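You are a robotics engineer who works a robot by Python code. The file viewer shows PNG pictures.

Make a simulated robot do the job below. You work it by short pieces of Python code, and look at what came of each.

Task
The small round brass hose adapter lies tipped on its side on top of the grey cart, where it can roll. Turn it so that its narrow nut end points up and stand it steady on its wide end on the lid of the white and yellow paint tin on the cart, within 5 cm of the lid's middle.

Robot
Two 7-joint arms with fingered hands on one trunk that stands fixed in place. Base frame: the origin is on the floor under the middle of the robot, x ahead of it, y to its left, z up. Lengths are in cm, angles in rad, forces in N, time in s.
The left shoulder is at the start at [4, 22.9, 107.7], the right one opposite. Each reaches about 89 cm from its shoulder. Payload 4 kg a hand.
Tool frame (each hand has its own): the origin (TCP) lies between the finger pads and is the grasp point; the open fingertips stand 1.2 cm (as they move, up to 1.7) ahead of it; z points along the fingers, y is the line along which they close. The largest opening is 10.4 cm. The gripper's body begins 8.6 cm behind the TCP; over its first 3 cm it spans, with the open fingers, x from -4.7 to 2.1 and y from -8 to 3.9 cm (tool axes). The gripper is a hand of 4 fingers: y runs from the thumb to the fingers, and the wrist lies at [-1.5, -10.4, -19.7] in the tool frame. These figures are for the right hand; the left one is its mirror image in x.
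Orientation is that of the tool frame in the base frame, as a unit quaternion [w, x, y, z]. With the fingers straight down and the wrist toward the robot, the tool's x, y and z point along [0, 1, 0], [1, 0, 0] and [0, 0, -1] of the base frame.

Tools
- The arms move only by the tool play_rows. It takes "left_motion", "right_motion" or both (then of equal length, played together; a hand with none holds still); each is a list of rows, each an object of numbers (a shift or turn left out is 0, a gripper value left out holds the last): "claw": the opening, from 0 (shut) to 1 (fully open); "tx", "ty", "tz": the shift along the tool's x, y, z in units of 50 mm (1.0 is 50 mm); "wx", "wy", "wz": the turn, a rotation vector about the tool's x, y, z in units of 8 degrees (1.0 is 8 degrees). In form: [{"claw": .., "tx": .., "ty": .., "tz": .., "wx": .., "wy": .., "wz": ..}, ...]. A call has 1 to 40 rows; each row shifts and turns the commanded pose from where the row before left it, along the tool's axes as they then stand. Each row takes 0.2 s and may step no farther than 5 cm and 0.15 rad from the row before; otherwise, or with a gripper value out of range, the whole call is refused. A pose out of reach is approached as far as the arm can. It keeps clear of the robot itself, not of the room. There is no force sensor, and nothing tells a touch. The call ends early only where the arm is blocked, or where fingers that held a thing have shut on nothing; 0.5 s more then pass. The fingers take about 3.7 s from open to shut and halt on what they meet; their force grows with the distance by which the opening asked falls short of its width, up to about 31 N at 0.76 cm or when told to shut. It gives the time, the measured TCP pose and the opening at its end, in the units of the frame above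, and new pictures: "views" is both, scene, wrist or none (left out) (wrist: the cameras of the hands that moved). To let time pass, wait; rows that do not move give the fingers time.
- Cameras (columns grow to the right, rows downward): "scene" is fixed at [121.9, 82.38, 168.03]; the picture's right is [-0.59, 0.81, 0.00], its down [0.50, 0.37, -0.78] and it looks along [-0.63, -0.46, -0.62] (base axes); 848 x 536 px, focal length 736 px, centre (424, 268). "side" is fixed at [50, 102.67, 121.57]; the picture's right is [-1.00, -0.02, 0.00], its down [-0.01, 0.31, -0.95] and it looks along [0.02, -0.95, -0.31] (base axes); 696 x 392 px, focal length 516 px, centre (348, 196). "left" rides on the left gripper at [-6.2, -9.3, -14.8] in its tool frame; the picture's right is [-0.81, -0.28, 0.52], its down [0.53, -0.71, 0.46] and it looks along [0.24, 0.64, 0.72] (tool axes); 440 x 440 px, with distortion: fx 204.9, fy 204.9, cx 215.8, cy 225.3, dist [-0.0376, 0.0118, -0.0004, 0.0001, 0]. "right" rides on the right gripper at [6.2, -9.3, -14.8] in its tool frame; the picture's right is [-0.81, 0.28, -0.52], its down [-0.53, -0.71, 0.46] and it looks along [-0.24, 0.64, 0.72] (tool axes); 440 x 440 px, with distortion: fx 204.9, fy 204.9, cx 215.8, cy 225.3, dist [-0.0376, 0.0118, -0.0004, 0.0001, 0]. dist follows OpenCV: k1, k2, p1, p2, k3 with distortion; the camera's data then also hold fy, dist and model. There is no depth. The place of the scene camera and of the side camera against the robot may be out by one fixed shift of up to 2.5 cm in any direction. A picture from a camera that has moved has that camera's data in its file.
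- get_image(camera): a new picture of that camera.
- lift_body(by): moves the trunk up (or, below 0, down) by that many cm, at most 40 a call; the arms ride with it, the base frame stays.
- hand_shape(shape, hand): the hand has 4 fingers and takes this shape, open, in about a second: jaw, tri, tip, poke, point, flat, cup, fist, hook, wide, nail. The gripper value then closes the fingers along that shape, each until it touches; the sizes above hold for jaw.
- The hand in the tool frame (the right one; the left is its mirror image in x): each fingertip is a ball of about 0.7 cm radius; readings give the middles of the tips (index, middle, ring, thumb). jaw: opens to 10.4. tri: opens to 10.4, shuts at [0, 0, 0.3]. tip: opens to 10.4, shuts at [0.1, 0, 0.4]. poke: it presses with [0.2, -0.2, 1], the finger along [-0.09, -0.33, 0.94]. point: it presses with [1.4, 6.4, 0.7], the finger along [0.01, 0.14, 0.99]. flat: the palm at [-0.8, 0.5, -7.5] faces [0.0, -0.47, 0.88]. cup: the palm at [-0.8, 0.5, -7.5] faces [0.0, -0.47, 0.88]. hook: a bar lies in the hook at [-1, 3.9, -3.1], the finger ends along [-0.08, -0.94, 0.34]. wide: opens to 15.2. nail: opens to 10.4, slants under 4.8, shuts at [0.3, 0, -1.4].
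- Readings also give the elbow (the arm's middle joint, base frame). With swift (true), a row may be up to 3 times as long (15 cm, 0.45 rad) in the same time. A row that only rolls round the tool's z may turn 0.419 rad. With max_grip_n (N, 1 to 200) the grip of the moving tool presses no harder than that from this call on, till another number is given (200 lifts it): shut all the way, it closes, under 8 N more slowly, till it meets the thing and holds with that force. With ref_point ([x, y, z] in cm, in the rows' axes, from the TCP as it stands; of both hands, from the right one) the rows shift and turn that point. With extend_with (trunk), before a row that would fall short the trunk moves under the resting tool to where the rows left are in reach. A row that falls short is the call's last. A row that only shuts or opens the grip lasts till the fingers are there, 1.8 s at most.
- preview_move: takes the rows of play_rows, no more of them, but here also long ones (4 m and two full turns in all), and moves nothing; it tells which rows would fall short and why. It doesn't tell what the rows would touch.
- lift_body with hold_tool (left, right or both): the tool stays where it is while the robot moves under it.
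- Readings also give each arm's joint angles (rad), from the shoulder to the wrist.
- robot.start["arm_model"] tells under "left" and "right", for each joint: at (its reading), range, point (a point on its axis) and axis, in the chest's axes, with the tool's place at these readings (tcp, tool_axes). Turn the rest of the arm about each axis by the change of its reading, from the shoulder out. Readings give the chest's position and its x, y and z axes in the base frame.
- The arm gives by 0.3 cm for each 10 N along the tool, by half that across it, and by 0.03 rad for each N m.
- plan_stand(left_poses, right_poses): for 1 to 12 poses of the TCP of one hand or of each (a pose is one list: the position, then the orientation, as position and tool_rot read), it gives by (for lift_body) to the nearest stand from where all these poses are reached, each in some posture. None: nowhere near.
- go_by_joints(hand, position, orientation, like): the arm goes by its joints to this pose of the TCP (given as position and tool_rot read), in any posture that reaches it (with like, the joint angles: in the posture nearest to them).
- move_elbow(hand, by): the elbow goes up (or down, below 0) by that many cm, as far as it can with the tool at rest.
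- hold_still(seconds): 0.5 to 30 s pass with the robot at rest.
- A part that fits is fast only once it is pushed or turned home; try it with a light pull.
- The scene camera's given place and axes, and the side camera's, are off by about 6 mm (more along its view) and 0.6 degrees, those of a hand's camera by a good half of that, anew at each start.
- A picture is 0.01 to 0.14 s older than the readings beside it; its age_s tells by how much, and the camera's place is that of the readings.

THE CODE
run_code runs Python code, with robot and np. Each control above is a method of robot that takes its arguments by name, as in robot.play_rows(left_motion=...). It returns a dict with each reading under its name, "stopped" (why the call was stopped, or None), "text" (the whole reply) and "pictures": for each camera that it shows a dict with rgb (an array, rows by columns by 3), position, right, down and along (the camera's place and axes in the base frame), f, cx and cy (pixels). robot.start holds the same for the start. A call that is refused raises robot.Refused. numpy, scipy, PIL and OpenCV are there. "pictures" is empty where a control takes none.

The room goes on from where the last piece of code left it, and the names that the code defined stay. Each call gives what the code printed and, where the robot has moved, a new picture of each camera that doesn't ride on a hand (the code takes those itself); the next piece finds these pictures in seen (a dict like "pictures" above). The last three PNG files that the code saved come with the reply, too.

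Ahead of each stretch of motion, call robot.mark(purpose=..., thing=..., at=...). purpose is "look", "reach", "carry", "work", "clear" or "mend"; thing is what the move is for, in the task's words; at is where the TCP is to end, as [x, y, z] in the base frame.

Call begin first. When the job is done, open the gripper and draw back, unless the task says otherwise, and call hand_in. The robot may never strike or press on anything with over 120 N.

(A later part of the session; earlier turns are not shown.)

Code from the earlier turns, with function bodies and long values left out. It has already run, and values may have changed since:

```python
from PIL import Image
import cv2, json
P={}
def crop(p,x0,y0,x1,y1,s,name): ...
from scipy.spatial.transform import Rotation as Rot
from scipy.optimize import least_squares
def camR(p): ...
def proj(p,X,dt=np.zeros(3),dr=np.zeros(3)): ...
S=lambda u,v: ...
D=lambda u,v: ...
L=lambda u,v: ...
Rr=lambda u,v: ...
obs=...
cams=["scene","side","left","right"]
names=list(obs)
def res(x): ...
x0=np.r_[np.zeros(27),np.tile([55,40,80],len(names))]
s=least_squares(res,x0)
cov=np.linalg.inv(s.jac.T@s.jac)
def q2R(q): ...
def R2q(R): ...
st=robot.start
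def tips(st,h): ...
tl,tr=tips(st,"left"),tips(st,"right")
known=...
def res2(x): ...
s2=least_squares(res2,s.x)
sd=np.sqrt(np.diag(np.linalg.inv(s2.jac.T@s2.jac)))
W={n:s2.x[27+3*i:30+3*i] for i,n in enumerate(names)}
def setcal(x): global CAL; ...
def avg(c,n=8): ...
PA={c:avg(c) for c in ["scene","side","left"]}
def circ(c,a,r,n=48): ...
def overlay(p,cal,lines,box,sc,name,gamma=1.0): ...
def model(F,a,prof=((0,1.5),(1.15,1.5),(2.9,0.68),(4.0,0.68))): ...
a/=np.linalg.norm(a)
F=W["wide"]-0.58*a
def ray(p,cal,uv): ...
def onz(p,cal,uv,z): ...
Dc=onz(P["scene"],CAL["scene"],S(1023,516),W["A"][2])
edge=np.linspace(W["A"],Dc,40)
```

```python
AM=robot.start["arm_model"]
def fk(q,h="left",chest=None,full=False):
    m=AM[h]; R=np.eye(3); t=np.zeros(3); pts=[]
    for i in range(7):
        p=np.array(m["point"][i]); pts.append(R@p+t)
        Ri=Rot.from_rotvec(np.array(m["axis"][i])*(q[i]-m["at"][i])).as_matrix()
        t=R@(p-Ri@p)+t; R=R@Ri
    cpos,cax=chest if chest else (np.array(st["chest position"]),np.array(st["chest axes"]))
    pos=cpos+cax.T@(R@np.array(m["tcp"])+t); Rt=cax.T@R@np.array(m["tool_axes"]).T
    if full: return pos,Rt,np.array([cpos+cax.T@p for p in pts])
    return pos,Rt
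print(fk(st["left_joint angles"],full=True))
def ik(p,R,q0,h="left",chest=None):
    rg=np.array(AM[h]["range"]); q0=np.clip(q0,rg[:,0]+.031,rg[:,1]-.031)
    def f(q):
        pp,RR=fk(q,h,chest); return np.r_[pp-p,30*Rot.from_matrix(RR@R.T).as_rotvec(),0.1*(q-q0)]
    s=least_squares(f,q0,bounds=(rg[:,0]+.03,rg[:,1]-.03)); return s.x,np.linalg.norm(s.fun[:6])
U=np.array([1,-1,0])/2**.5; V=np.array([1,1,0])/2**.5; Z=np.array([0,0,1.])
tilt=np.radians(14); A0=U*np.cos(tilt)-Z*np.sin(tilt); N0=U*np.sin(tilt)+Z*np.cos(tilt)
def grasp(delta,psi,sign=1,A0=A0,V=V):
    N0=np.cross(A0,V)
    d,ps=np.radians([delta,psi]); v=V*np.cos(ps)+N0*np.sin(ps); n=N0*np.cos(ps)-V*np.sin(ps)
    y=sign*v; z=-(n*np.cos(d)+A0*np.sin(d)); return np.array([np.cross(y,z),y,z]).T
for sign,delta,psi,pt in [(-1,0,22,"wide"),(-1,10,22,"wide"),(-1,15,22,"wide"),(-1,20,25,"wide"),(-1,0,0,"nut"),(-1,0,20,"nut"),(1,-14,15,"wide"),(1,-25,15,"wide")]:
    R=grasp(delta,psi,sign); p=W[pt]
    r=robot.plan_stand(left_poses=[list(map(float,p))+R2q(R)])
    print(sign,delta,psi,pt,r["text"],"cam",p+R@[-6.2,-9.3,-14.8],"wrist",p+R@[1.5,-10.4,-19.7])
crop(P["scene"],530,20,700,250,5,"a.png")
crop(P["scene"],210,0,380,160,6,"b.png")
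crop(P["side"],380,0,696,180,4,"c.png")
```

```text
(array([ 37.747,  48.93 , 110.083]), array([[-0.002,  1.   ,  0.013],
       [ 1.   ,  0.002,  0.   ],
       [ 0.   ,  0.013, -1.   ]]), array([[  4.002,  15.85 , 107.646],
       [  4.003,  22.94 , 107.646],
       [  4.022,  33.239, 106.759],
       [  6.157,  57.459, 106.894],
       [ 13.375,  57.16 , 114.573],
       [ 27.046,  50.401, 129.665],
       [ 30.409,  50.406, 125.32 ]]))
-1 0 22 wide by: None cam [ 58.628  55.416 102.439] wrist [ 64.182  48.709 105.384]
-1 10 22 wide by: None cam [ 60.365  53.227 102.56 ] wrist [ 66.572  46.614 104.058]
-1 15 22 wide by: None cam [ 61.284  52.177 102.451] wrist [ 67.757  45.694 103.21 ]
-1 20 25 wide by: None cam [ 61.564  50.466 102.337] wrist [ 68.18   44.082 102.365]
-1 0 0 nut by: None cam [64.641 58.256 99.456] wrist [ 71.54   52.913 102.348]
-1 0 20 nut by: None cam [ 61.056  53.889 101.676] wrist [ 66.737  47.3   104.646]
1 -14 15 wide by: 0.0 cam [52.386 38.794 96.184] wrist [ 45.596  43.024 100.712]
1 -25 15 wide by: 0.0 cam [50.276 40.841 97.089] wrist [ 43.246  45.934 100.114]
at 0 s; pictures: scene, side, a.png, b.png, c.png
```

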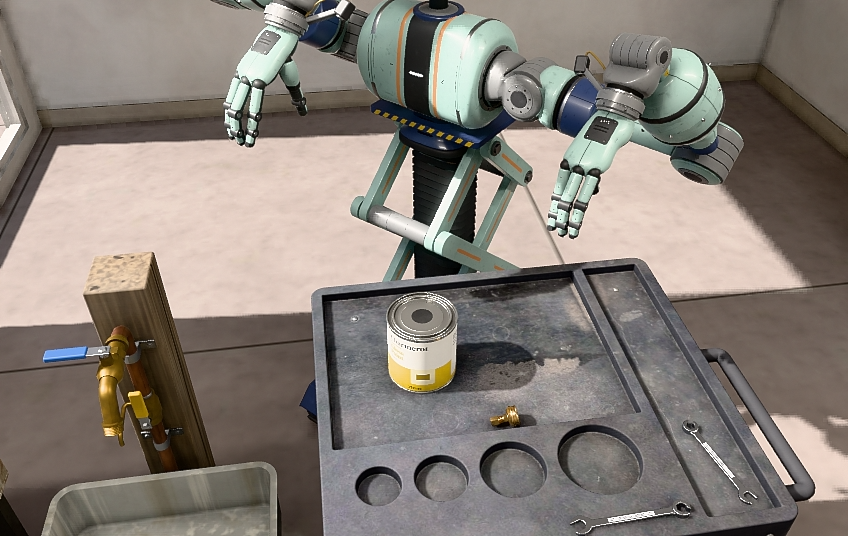

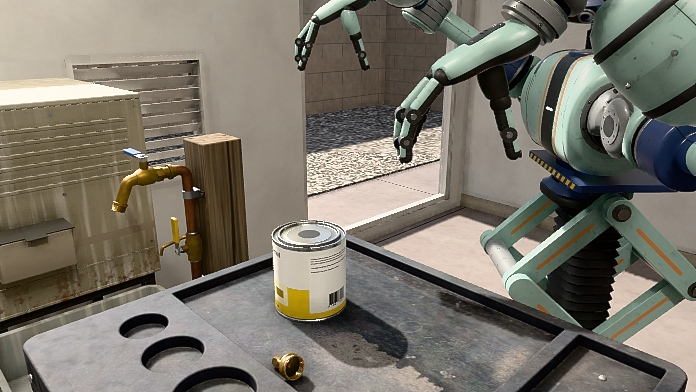

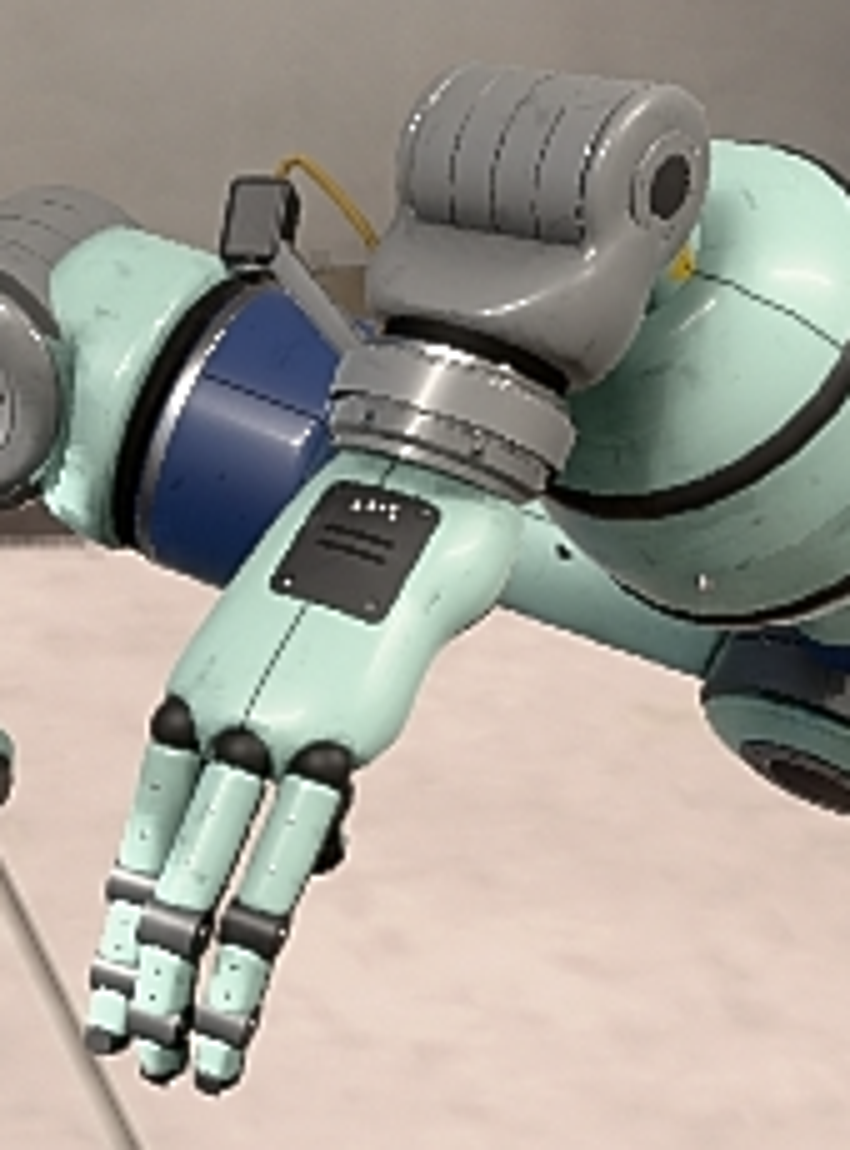

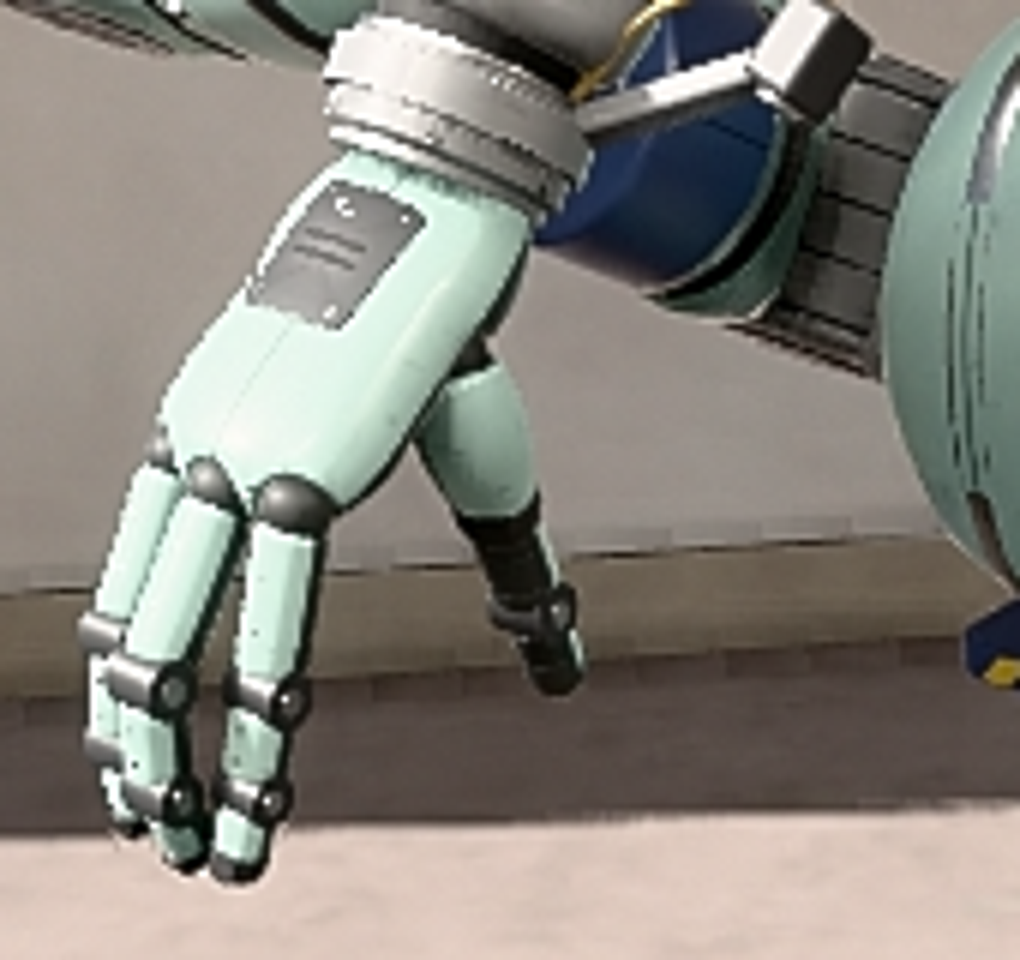

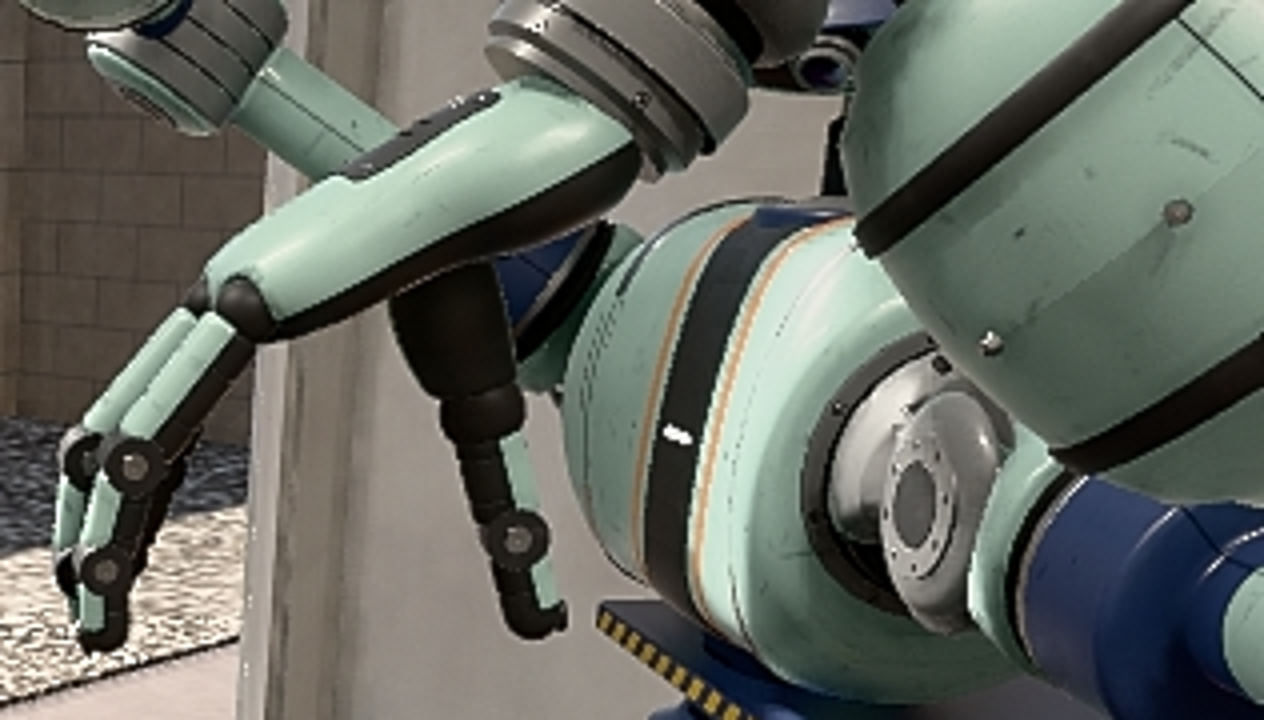

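```python
from scipy.spatial.transform import Slerp, RotationSpline
from scipy.interpolate import CubicSpline, PchipInterpolator
FLOOR=82.77; LEDGE=84.23
def Rz(d): return Rot.from_euler("z",d,degrees=True).as_matrix()
def Rax(ax,d): return Rot.from_rotvec(np.array(ax)/np.linalg.norm(ax)*np.radians(d)).as_matrix()
def torows(p0,R0,poses,claws=None):
    rows=[]
    for i,(p,R) in enumerate(poses):
        t=R0.T@(p-p0)/5; w=np.degrees(Rot.from_matrix(R0.T@R).as_rotvec())/8
        row=dict(zip(["tx","ty","tz","wx","wy","wz"],map(float,np.r_[t,w])))
        if claws is not None and claws[i] is not None: row["claw"]=float(claws[i])
        rows.append(row); p0,R0=p,R
    return rows
cp_,cR_=np.array(st["left_position"]),q2R(st["left_tool_rot"])
PIN=np.array([-0.1,0,0.35])
R1=grasp(-24,16); p1=W["wide"]+[0,0,0.4]-R1@PIN
yaw=-30
R1b=Rz(yaw)@R1; Wb=np.array([48.5,53.5,W["wide"][2]]); p1b=Wb+Rz(yaw)@(p1-W["wide"])
R2=Rz(yaw)@grasp(36,0); p2=Wb+Rz(yaw)@(A0*2.7)-R2@PIN
def placeR(yaw,delta): return Rz(yaw)@grasp(delta,0,1,A0=Z)
R3=placeR(-5,36); p3=W["lid"]+[0,0,3.3]-R3@PIN
wp=[(p1+[0,0,5],R1),(p1,R1),(p1b+[0,0,1],R1b),(p1b,R1b),(p2+[0,0,1],R2),(p2,R2),(p2+[0,0,10],R2),(p3+[0,0,4],R3),(p3,R3)]
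r=robot.preview_move(left_motion=torows(cp_,cR_,wp)); print(r)
Ry=Rax([0,1,0],np.degrees(0.0134))
CH=(Ry@np.array(st["chest position"]),(Ry@np.array(st["chest axes"]).T).T)
print(fk(st["left_joint angles"],chest=CH)[0])
q=np.array(st["left_joint angles"])
for p,R in wp:
    q,e=ik(p,R,q,chest=CH); pts=fk(q,chest=CH,full=True)[2]
    print(p,q,round(e,2),"elbow",pts[3],"wrist",pts[5],"cam",p+R@[-6.2,-9.3,-14.8])
```

```text
{'stopped': None, 'text': 'every row is in reach\nleft fingertips at the last pose, as now bent (base frame): [[61.4, 38.5, 98.0], [60.9, 39.3, 96.5], [60.1, 40.4, 95.4], [52.2, 31.3, 97.6]]', 'every row is in reach': '', 'left fingertips at the last pose, as now bent (base frame)': [[61.4, 38.5, 98.0], [60.9, 39.3, 96.5], [60.1, 40.4, 95.4], [52.2, 31.3, 97.6]], 'pictures': {}}
[ 39.218  48.93  109.567]
[57.592 51.989 89.96 ] [ 0.405  0.917  0.029  1.88   0.417 -1.45   0.862] 0.0 elbow [16.239 50.342 89.433] wrist [ 43.035  45.572 105.679] cam [ 50.1    40.585 102.522]
[57.592 51.989 84.96 ] [ 0.298  0.879  0.035  1.859  0.355 -1.344  0.888] 0.0 elbow [14.521 49.546 87.42 ] wrist [ 43.036  45.571 100.679] cam [50.1   40.585 97.522]
[48.384 53.636 85.96 ] [-0.053  0.807  0.617  1.929  0.981 -1.267  0.095] 0.0 elbow [ 6.423 49.047 84.906] wrist [ 32.568  55.357 101.678] cam [36.193 47.507 98.522]
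[48.384 53.636 84.96 ] [-0.064  0.791  0.613  1.923  0.973 -1.249  0.081] 0.0 elbow [ 6.158 48.674 84.474] wrist [ 32.568  55.358 100.677] cam [36.193 47.507 97.522]
[49.231 50.773 84.892] [ 0.371  0.79  -0.22   2.03  -0.129 -1.831  0.05 ] 0.0 elbow [16.891 46.954 85.467] wrist [42.81  34.407 98.715] cam [44.214 33.565 89.656]
[49.231 50.773 83.892] [ 0.352  0.786 -0.224  2.021 -0.138 -1.812  0.066] 0.0 elbow [16.5   46.848 85.156] wrist [42.811 34.407 97.715] cam [44.214 33.565 88.656]
[49.231 50.773 93.892] [ 0.555  0.675 -0.093  2.067 -0.197 -1.977 -0.258] 0.0 elbow [21.99  44.259 85.937] wrist [ 42.81   34.408 107.714] cam [44.214 33.565 98.656]
[ 56.802  35.109 101.674] [ 0.861 -0.047  0.661  2.121  0.206 -1.969  0.516] 0.0 elbow [32.915 23.167 86.556] wrist [ 37.987  41.297 112.057] cam [ 44.324  35.512 115.389]
[56.802 35.109 97.674] [ 0.769 -0.087  0.7    2.131  0.237 -1.889  0.471] 0.0 elbow [30.787 21.883 84.057] wrist [ 37.987  41.297 108.057] cam [ 44.324  35.512 111.389]
at 0 s; pictures: scene, side
```

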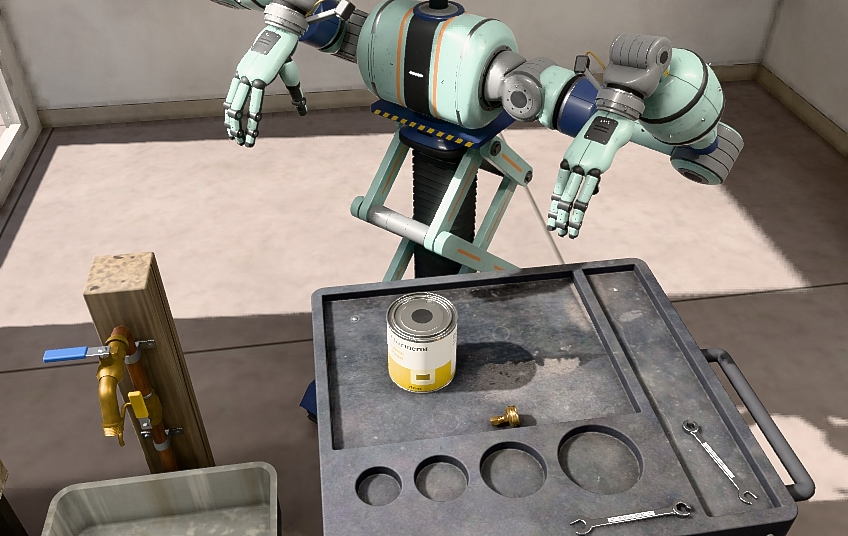

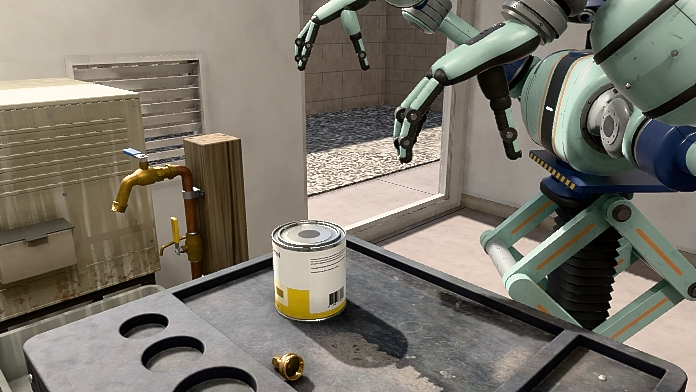

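```python
def interp(p0,R0,p1,R1,n):
    sl=Slerp([0,1],Rot.from_matrix([R0,R1])); return [(p0+(p1-p0)*t,sl(t).as_matrix()) for t in np.linspace(0,1,n+1)[1:]]
for up in (14,20):
  for hold in (0,1):
    ch=(CH[0]+[0,0,up],CH[1]); q=np.array(st["left_joint angles"]); pp,RR=cp_+[0,0,up],cR_
    print("up",up,hold)
    for p,R in ([(cp_,cR_)] if hold else [])+wp:
        for pi,Ri in interp(pp,RR,p,R,5): q,e=ik(pi,Ri,q,chest=ch)
        pp,RR=p,R; pts=fk(q,chest=ch,full=True)[2]
        print(p,q,round(e,2),"elbow",pts[3])
```

```text
up 14 0
[57.592 51.989 89.96 ] [ 0.174  0.854 -0.044  1.766  0.253 -1.13   0.997] 0.0 elbow [12.093 48.84  99.633]
[57.592 51.989 84.96 ] [ 0.14   0.798 -0.07   1.682  0.178 -1.019  1.019] 0.0 elbow [11.513 47.469 97.955]
[48.384 53.636 85.96 ] [-0.587  1.283  0.238  1.764  0.889 -0.352  0.632] 0.0 elbow [  2.754  56.187 112.407]
[48.384 53.636 84.96 ] [-0.543  1.271  0.183  1.745  0.873 -0.338  0.632] 0.0 elbow [  2.902  56.031 111.82 ]
[49.231 50.773 84.892] [ 0.286  0.867 -0.519  1.824 -0.151 -1.595  0.447] 0.0 elbow [14.304 48.23  99.704]
[49.231 50.773 83.892] [ 0.28   0.857 -0.527  1.803 -0.164 -1.577  0.46 ] 0.0 elbow [14.221 47.989 99.394]
[49.231 50.773 93.892] [ 0.377  0.936 -0.445  1.976 -0.034 -1.755  0.322] 0.0 elbow [ 15.661  49.898 102.46 ]
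[ 56.802  35.109 101.674] [ 0.246  0.307  0.4    2.087  0.618 -1.369  0.899] 0.0 elbow [15.672 34.463 90.609]
[56.802 35.109 97.674] [ 0.176  0.269  0.403  2.043  0.619 -1.265  0.835] 0.0 elbow [13.536 33.244 89.565]
up 14 1
[ 39.25  48.81 109.68] [-0.14   1.121  0.789  2.153  1.276 -1.689  0.24 ] 0.0 elbow [  5.577  54.906 108.356]
[57.592 51.989 89.96 ] [ 0.18   0.694  0.098  1.766  0.2   -1.169  0.812] 0.0 elbow [12.804 45.217 96.159]
[57.592 51.989 84.96 ] [ 0.141  0.647  0.078  1.682  0.14  -1.045  0.83 ] 0.0 elbow [11.929 43.89  94.827]
[48.384 53.636 85.96 ] [-0.407  1.025  0.316  1.764  1.006 -0.591  0.259] 0.0 elbow [  1.123  52.882 104.802]
[48.384 53.636 84.96 ] [-0.395  1.015  0.291  1.745  1.003 -0.572  0.247] 0.0 elbow [  1.207  52.676 104.42 ]
[49.231 50.773 84.892] [ 0.218  0.771 -0.378  1.824 -0.233 -1.573  0.334] 0.0 elbow [13.407 46.147 97.194]
[49.231 50.773 83.892] [ 0.212  0.763 -0.386  1.803 -0.245 -1.554  0.349] 0.0 elbow [13.288 45.916 96.938]
[49.231 50.773 93.892] [ 0.312  0.832 -0.312  1.976 -0.125 -1.745  0.201] 0.0 elbow [15.247 47.793 99.604]
[ 56.802  35.109 101.674] [ 0.319  0.159  0.493  2.087  0.553 -1.467  0.75 ] 0.0 elbow [18.164 29.81  90.153]
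[56.802 35.109 97.674] [ 0.248  0.123  0.503  2.043  0.564 -1.363  0.685] 0.0 elbow [15.963 28.611 89.117]
up 20 0
[57.592 51.989 89.96 ] [ 0.132  0.717 -0.004  1.662  0.147 -1.008  0.935] 0.0 elbow [ 11.536  45.582 102.146]
[57.592 51.989 84.96 ] [ 0.12   0.661 -0.029  1.55   0.078 -0.885  0.956] 0.0 elbow [ 11.377  44.029 100.809]
[48.384 53.636 85.96 ] [-0.351  1.242 -0.095  1.638  0.738 -0.239  0.727] 0.0 elbow [  4.215  55.46  115.849]
[48.384 53.636 84.96 ] [-0.318  1.223 -0.132  1.614  0.736 -0.228  0.711] 0.0 elbow [  4.359  55.198 115.132]
[49.231 50.773 84.892] [ 0.244  0.788 -0.54   1.682 -0.244 -1.479  0.508] 0.0 elbow [ 13.792  46.254 103.426]
[49.231 50.773 83.892] [ 0.242  0.776 -0.548  1.655 -0.257 -1.459  0.522] 0.0 elbow [ 13.79   45.944 103.13 ]
[49.231 50.773 93.892] [ 0.295  0.876 -0.466  1.883 -0.128 -1.647  0.385] 0.0 elbow [ 14.477  48.527 106.123]
[ 56.802  35.109 101.674] [ 0.11   0.338  0.346  2.015  0.645 -1.152  0.89 ] 0.0 elbow [11.406 35.352 95.847]
[56.802 35.109 97.674] [ 0.061  0.308  0.339  1.95   0.654 -1.047  0.823] 0.0 elbow [ 9.849 34.353 95.223]
up 20 1
[ 39.25  48.81 109.68] [-0.229  0.994  0.758  2.181  1.16  -1.605  0.174] 0.0 elbow [  3.509  52.966 110.51 ]
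[57.592 51.989 89.96 ] [ 0.153  0.521  0.18   1.662  0.099 -1.034  0.687] 0.0 elbow [12.529 40.572 98.674]
[57.592 51.989 84.96 ] [ 0.135  0.48   0.164  1.55   0.051 -0.897  0.703] 0.0 elbow [12.097 39.291 97.831]
[48.384 53.636 85.96 ] [-0.332  0.977  0.161  1.638  1.002 -0.467  0.186] 0.0 elbow [  1.889  51.767 108.791]
[48.384 53.636 84.96 ] [-0.317  0.968  0.135  1.614  1.007 -0.447  0.167] 0.0 elbow [  2.07   51.549 108.427]
[49.231 50.773 84.892] [ 0.147  0.624 -0.301  1.682 -0.381 -1.419  0.321] 0.0 elbow [12.136 42.329 99.725]
[49.231 50.773 83.892] [ 0.146  0.615 -0.309  1.655 -0.393 -1.398  0.338] 0.0 elbow [12.107 42.066 99.537]
[49.231 50.773 93.892] [ 0.199  0.691 -0.237  1.883 -0.278 -1.603  0.176] 0.0 elbow [ 13.343  44.341 101.575]
[ 56.802  35.109 101.674] [ 0.225  0.094  0.517  2.015  0.567 -1.319  0.637] 0.0 elbow [15.216 27.655 94.734]
[56.802 35.109 97.674] [ 0.173  0.066  0.522  1.95   0.591 -1.215  0.565] 0.0 elbow [13.503 26.737 94.155]
at 0 s; pictures: none, as the robot has not moved
```

```python
robot.mark(purpose="reach",thing="brass hose adapter",at=[float(v) for v in p1])
r=robot.lift_body(by=18,hold_tool="left"); print(r["text"])
r=robot.hand_shape(shape="tip",hand="left"); print(r["text"])
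last=r
def snap(n=3):
    global Q
    Q={c:avg(c,n) for c in ["scene","side","left"]}; return Q
snap()
crop(Q["side"],380,0,560,180,6,"a.png")
crop(Q["scene"],530,80,660,250,7,"b.png")
crop(Q["left"],0,0,440,440,2,"c.png")
```

```text
clock: 3.3
left_position: [39.1, 48.99, 109.44]
left_tool_rot: [-0.002, 0.706, 0.708, 0.0]
left_width: 10.35
left_shape: jaw
left_fingertips: [[-0.58, 5.81, 0.29], [1.13, 5.91, 0.39], [2.75, 5.98, -0.03], [0.03, -5.92, 0.24]]
left_joint angles: [-0.22, 1.025, 0.789, 2.18, 1.197, -1.637, 0.188]
left_elbow: [2.35, 53.56, 109.66]
right_position: [55.01, 5.28, 133.74]
right_tool_rot: [0.0, 0.707, 0.707, -0.001]
right_width: 10.38
right_shape: jaw
right_fingertips: [[0.64, 5.83, 0.32], [-1.08, 5.92, 0.32], [-2.87, 5.86, -0.09], [-0.02, -5.96, 0.19]]
right_joint angles: [2.164, 0.15, -1.513, 1.389, -1.642, 1.607, -1.906]
right_elbow: [32.4, -25.13, 145.22]
trunk travel left (down, up): [-46.2, 4.5]
chest position: [1.63, 0.07, 125.69]
chest axes: [[0.9999, -0.0001, -0.0133], [0.0001, 1.0, -0.0001], [0.0133, 0.0001, 0.9999]]
clock: 4.2
left_position: [39.12, 48.95, 109.53]
left_tool_rot: [-0.002, 0.706, 0.708, 0.0]
left_width: 10.24
left_shape: tip
left_fingertips: [[0.01, 5.68, 0.39], [0.9, -0.27, -4.57], [2.51, -0.71, -5.28], [-0.07, -5.93, 0.23]]
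left_joint angles: [-0.218, 1.026, 0.789, 2.18, 1.199, -1.637, 0.19]
left_elbow: [2.69, 53.72, 109.9]
right_position: [55.02, 5.28, 133.79]
right_tool_rot: [0.0, 0.707, 0.707, -0.001]
right_width: 10.38
right_shape: jaw
right_fingertips: [[0.64, 5.83, 0.32], [-1.08, 5.92, 0.32], [-2.87, 5.86, -0.09], [-0.02, -5.96, 0.19]]
right_joint angles: [2.166, 0.15, -1.513, 1.388, -1.642, 1.607, -1.908]
right_elbow: [32.5, -24.65, 145.17]
trunk travel left (down, up): [-46.2, 4.5]
chest position: [1.64, 0.06, 125.68]
chest axes: [[0.9999, 0.0, -0.0134], [0.0, 1.0, 0.0], [0.0134, 0.0, 0.9999]]
at 4 s; pictures: scene, side, a.png, b.png, c.png
```

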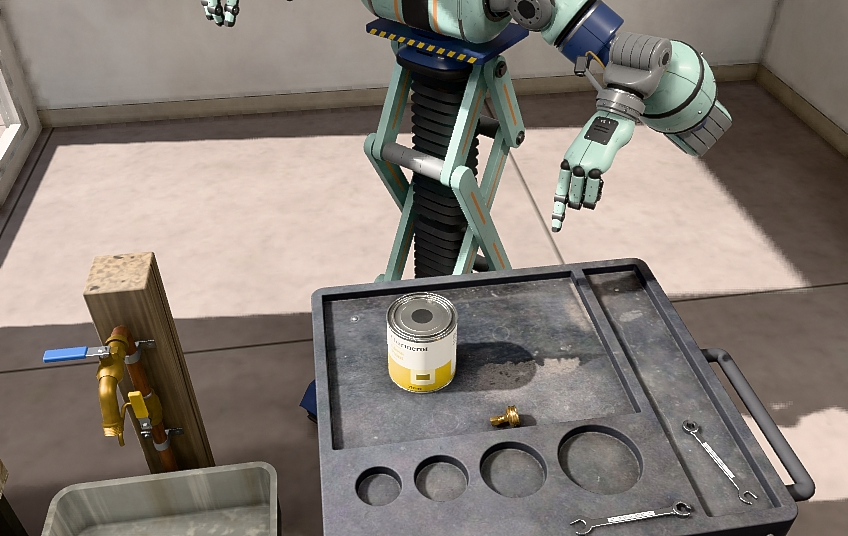

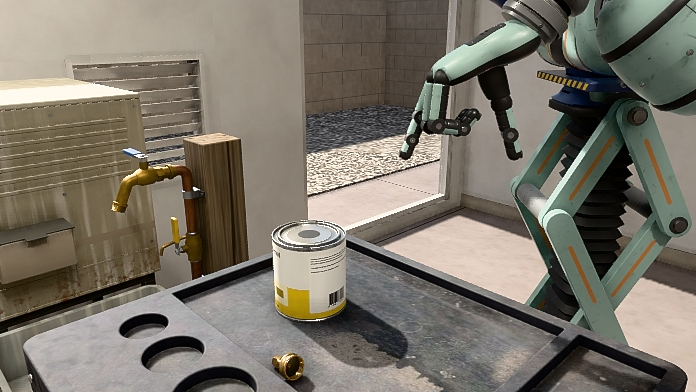

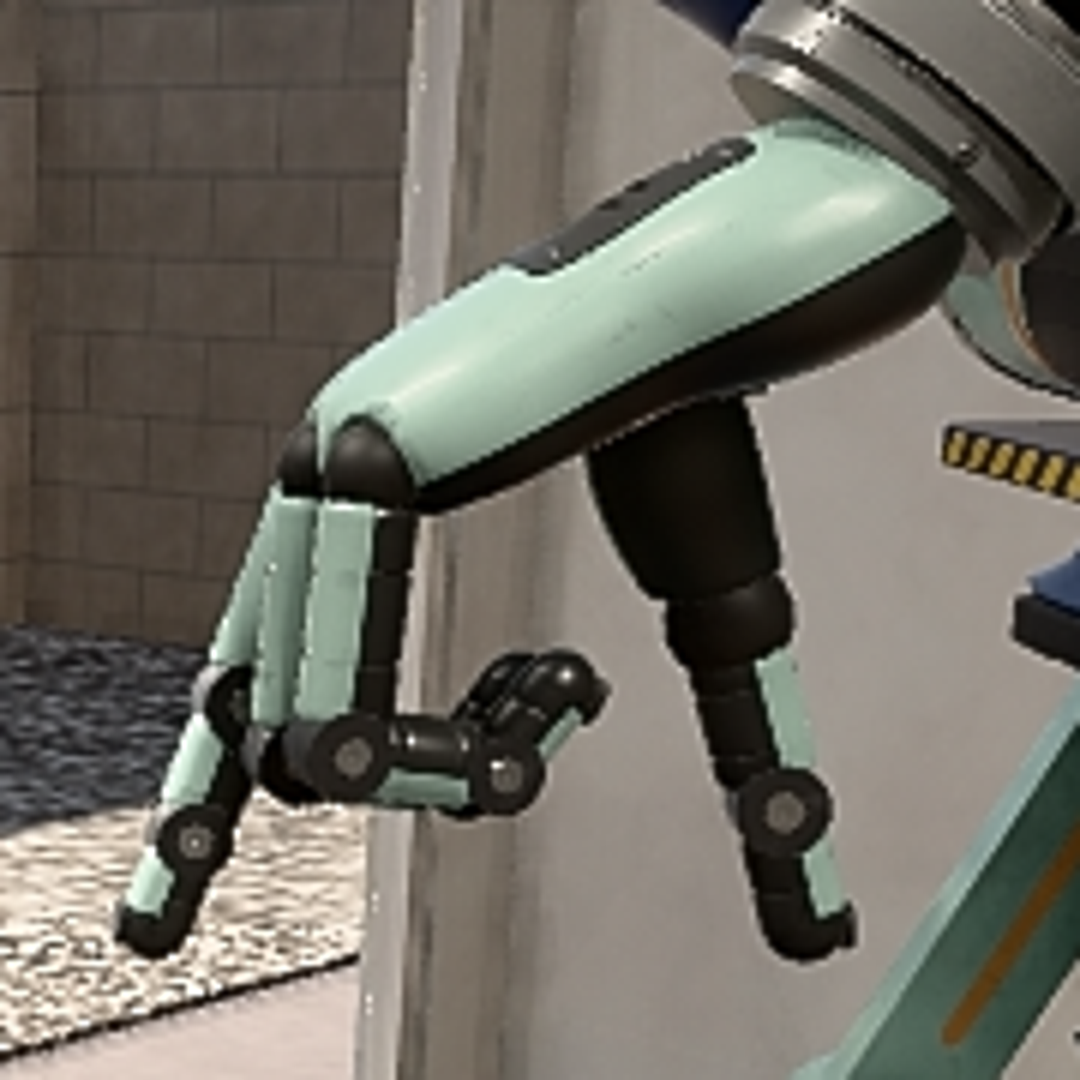

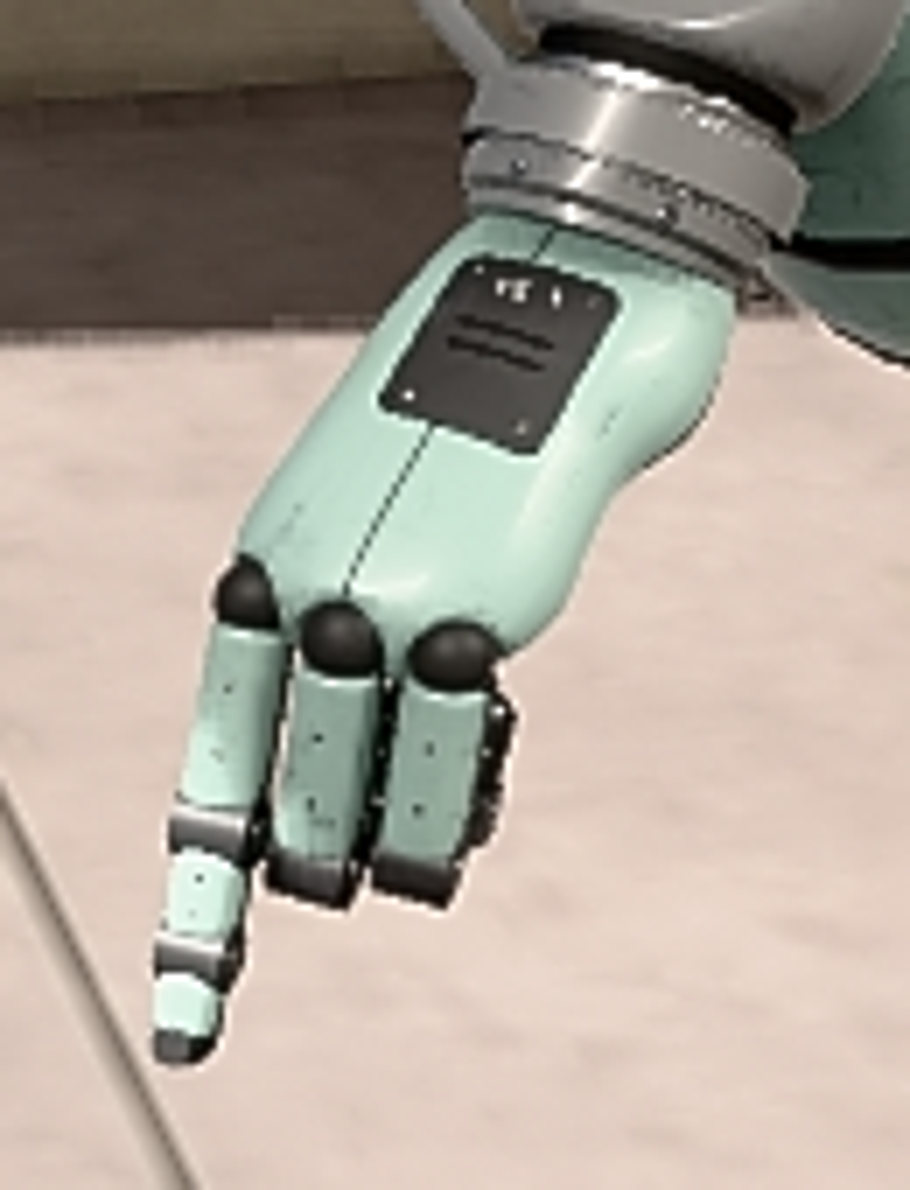

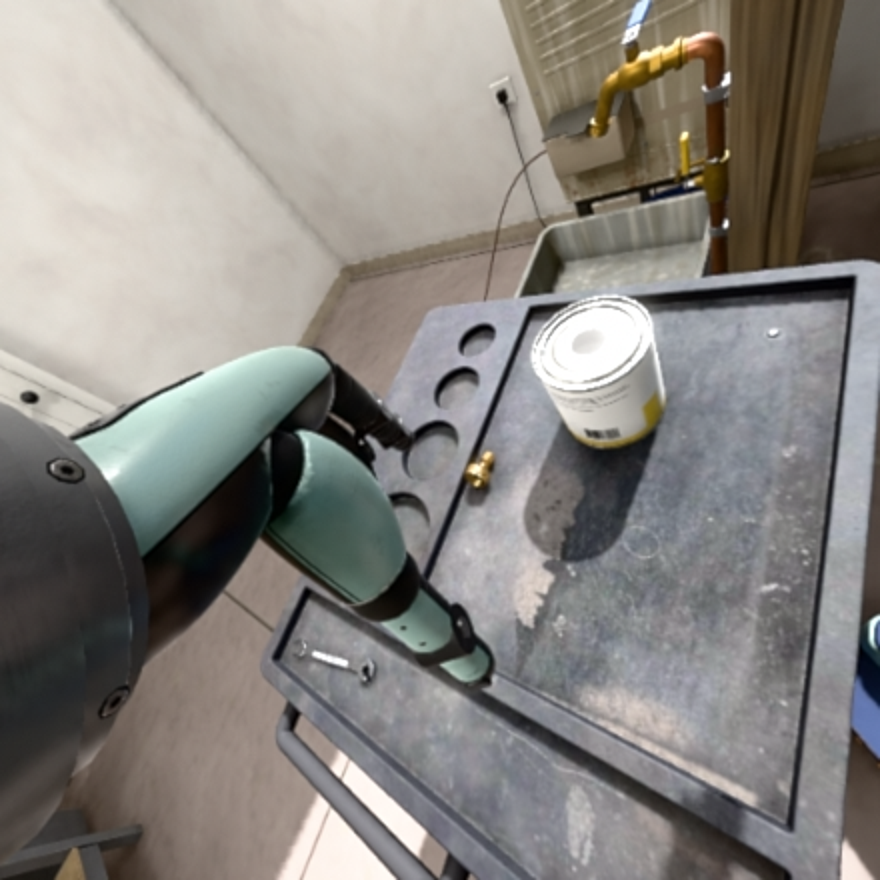

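```python
from math import comb
def ease(t): return 0.5-0.5*np.cos(np.pi*t)
def bez(ctrl,t):
    n=len(ctrl)-1; return sum(comb(n,i)*t**i*(1-t)**(n-i)*np.array(c) for i,c in enumerate(ctrl))
def path(pa,Ra,pb,Rb,n,via=(),rot=(0,1)):
    sl=Slerp([0,1],Rot.from_matrix([Ra,Rb])); out=[]
    for t in np.linspace(0,1,n+1)[1:]:
        out.append((bez([pa,*via,pb],ease(t)),sl(ease(np.clip((t-rot[0])/(rot[1]-rot[0]),0,1))).as_matrix()))
    return out
def cur(): return np.array(last["left_position"]),q2R(last["left_tool_rot"])
def play(poses,claws=None,start=None,**kw):
    global last,cmd
    pa,Ra=start if start else cmd
    last=robot.play_rows(left_motion=torows(pa,Ra,poses,claws),**kw); cmd=poses[-1]
    p,R=cur()
    print("stopped",last["stopped"],"t",last["clock"],"pos",p,"err",p-cmd[0],"roterr",np.degrees(Rot.from_matrix(R@cmd[1].T).as_rotvec()),"w",last["left_width"])
    print(" tips",last["left_fingertips"][0],last["left_fingertips"][3],"base",tips(last,"left")[0],tips(last,"left")[3]); print(" q",last["left_joint angles"],"elbow",last["left_elbow"])
cmd=cur()
pre=p1+[0,0,3.5]
ps=path(*cmd,pre,R1,14,via=[pre+[-1,0,10]],rot=(0,0.9))
cl=list(np.maximum(np.linspace(1,0.32,15)[1:],0.43))
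print(robot.preview_move(left_motion=torows(*cmd,ps,cl))["text"])
play(ps,cl)
snap()
prof=((0,1.46),(1.2,1.46),(2.85,0.6),(3.85,0.6))
def ball(p,cal,c,r=0.7): return circ(c,c-p["position"],r)
def show(lines,centre=None,half=(50,50,70),sc=(10,10,7),gamma=1.0):
    t=tips(last,"left"); centre=(t[0]+t[3])/2 if centre is None else centre
    for c,nm,h,s_ in zip(["scene","side","left"],"abc",half,sc):
        u,v=proj(Q[c],centre,*CAL[c])[0].round().astype(int); box=(u-h,v-h,u+h,v+h); print(c,box,s_)
        overlay(Q[c],CAL[c],list(lines)+[ball(Q[c],CAL[c],t[i]) for i in (0,3)],box,s_,nm+".png",gamma)
show(model(F,a,prof)+[edge],centre=W["wide"]+[0,0,2],half=(50,50,55),sc=(10,10,9))
```

```text
every row is in reach
left fingertips at the last pose, as now bent (base frame): [[61.8, 55.6, 89.9], [55.4, 52.2, 92.8], [53.9, 53.2, 93.1], [53.3, 48.2, 86.8]]
stopped None t 8.0 pos [57.44 51.89 88.48] err [-0.152 -0.099  0.02 ] roterr [-0.001  0.047 -0.327] w 4.52
 tips [0.01, 2.92, 0.44] [0.02, -3.09, 0.35] base [59.702 53.754 88.839] [55.277 49.98  87.32 ]
 q [0.119, 0.681, 0.049, 1.684, 0.147, -1.025, 0.874] elbow [10.14, 44.53, 99.9]
scene (np.int64(465), np.int64(357), np.int64(565), np.int64(457)) 10
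side (np.int64(241), np.int64(302), np.int64(341), np.int64(402)) 10
left (np.int64(173), np.int64(217), np.int64(283), np.int64(327)) 9
at 8 s; pictures: scene, side, a.png, b.png, c.png
```

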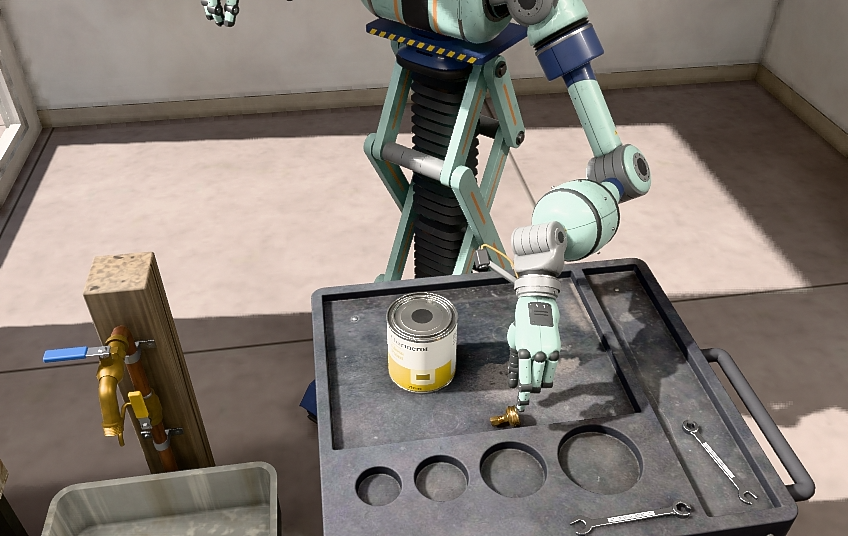

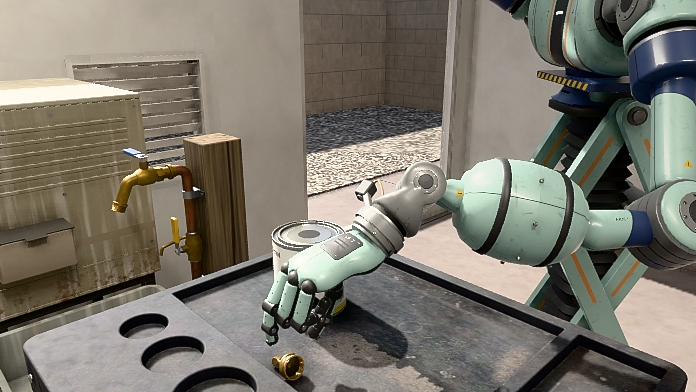

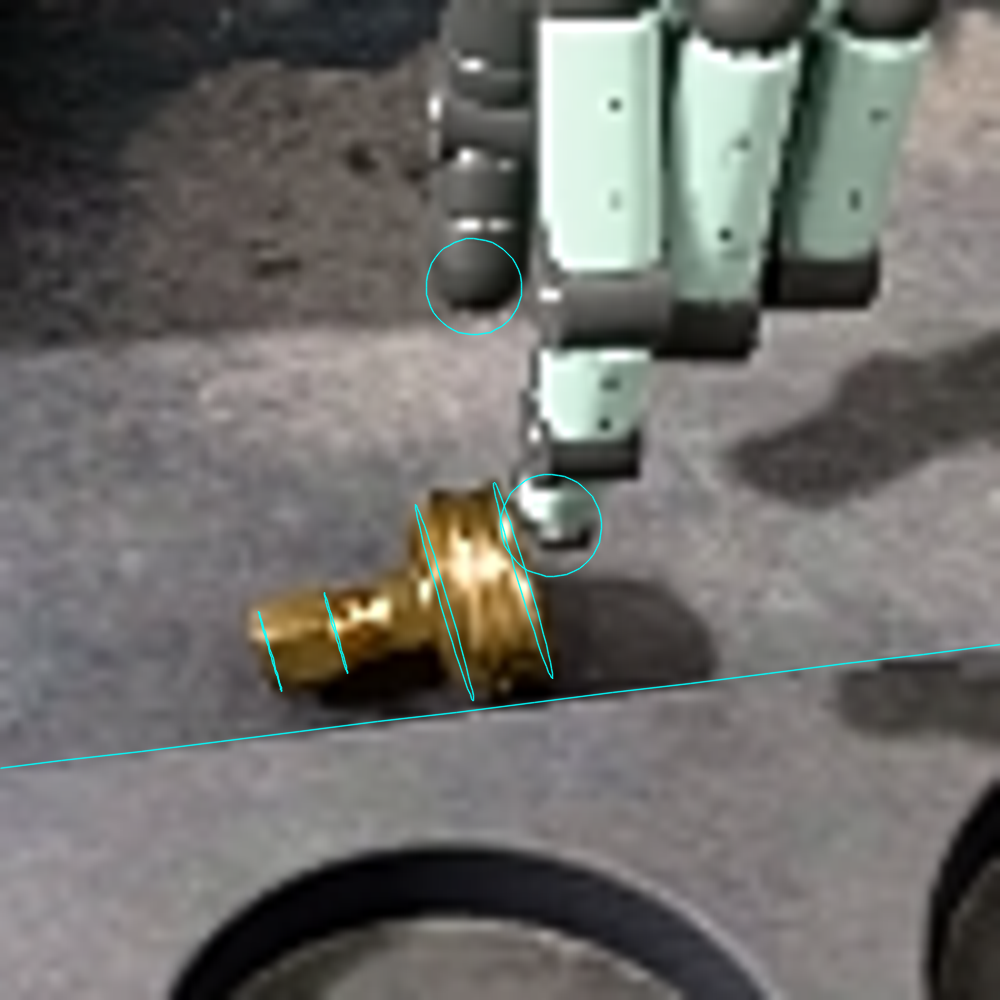

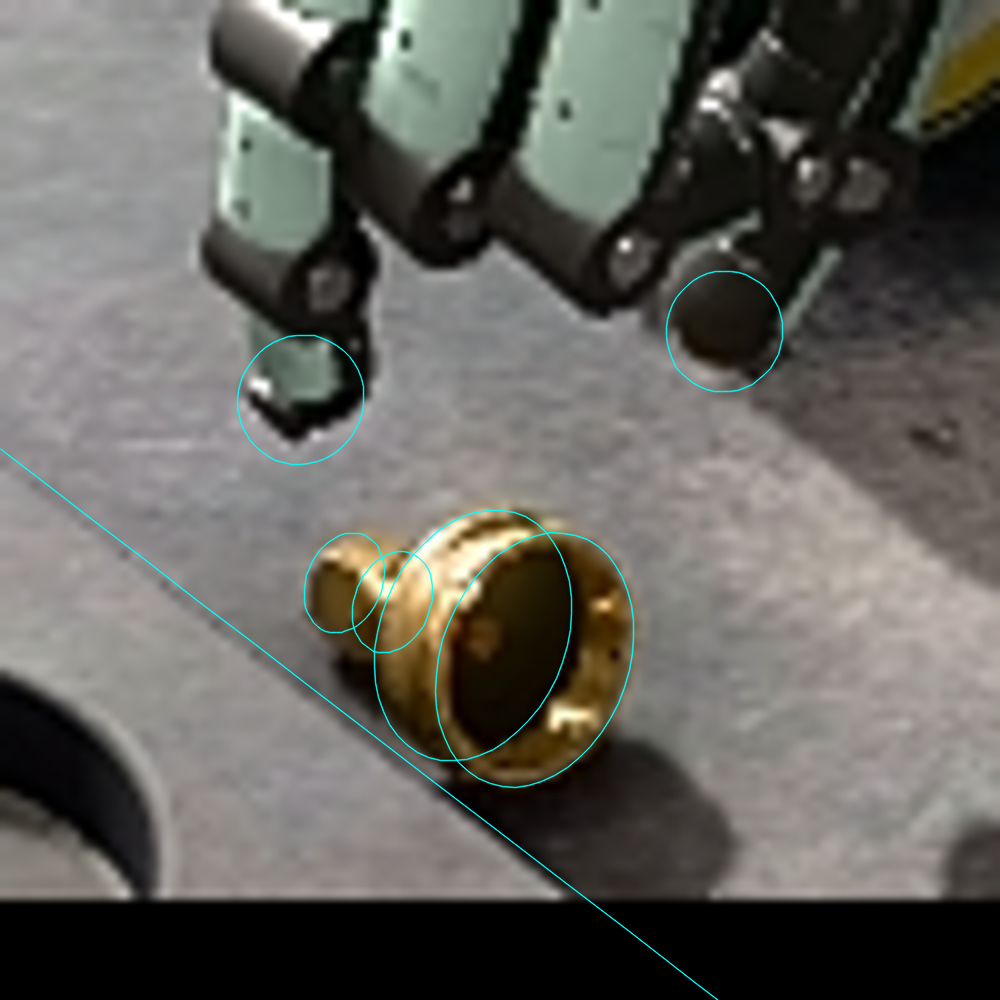

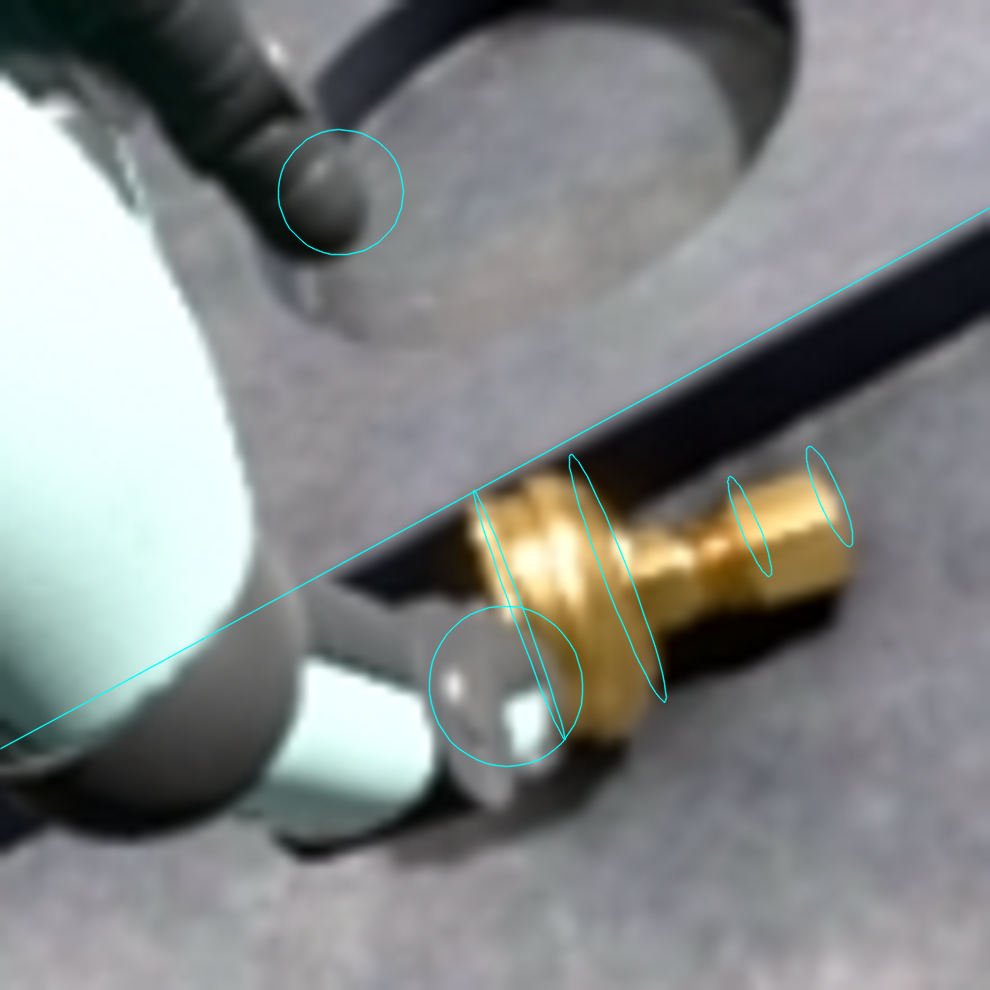

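```python
Q1=Q; last1=last; t1=tips(last,"left")
known+=[("scene",t1[3],(465+47.6,357+26.8)),("scene",t1[0],(465+55.6,357+50.8)),("side",t1[0],(241+30.8,302+37.5)),("side",t1[3],(241+72.5,302+31.5))]
L1=lambda u,v:(173+u/9,217+v/9)
extra=[("nut",L1(795,548)),("wide",L1(563,605))]
def res3(x):
    cp=x[:24].reshape(4,6); X=x[27:].reshape(-1,3); r=list(res2(x))
    for n,uv in extra: r+=list((proj(Q1["left"],X[names.index(n)],cp[2,:3],cp[2,3:])[0]-uv)/1.2)
    r+=list((proj(Q1["left"],t1[0],cp[2,:3],cp[2,3:])[0]-L1(315,207))/1.0)
    return np.array(r)
s3=least_squares(res3,s2.x); print(s3.cost,s3.x[:24].reshape(4,6),s3.x[24:27]); print(s3.fun[-38:])
W={n:s3.x[27+3*i:30+3*i] for i,n in enumerate(names)}; setcal(s3.x)
for n in ["A","ring","lid","nut","wide"]: print(n,W[n])
a=W["nut"]-W["wide"]; a/=np.linalg.norm(a); F=W["wide"]-0.6*a; print(F,a)
Dc=onz(P["scene"],CAL["scene"],S(1023,516),W["A"][2]); edge=np.linspace(W["A"],Dc,40)
show(model(F,a,prof)+[edge,edge-[0,0,1.46]],centre=W["wide"]+[0,0,2],half=(50,50,55),sc=(10,10,9))
crop(Q["left"],0,0,440,440,2,"a.png")
```

```text
26.323873896804027 [[ 0.181 -0.114  0.328 -0.01  -0.004 -0.002]
 [-0.099  0.267 -0.167  0.001  0.003 -0.002]
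 [-0.118 -0.206  0.059 -0.006  0.003  0.003]
 [ 0.286 -0.084 -0.063  0.001  0.003  0.001]] [0.473 0.882 0.928]
[ 0.834 -0.188 -0.367 -1.061  0.469 -0.173 -0.067 -0.536 -0.344 -0.667  0.096 -0.065 -0.157  0.403  0.145  0.765 -0.178  0.471 -0.084  0.928  0.351
  0.238 -0.048  0.222  0.321 -0.266 -0.482  0.637 -0.384 -0.045 -0.118  0.163  0.276 -1.893 -0.066  0.4    1.286 -0.374]
A [78.121 34.565 83.999]
ring [42.556 40.493 82.552]
lid [57.1   34.749 94.103]
nut [59.83  49.903 83.323]
wide [57.839 51.916 84.033]
[57.43  52.33  84.179] [ 0.682 -0.69  -0.243]
scene (np.int64(464), np.int64(357), np.int64(564), np.int64(457)) 10
side (np.int64(241), np.int64(302), np.int64(341), np.int64(402)) 10
left (np.int64(173), np.int64(219), np.int64(283), np.int64(329)) 9
at 8 s; pictures: b.png, c.png, a.png
```

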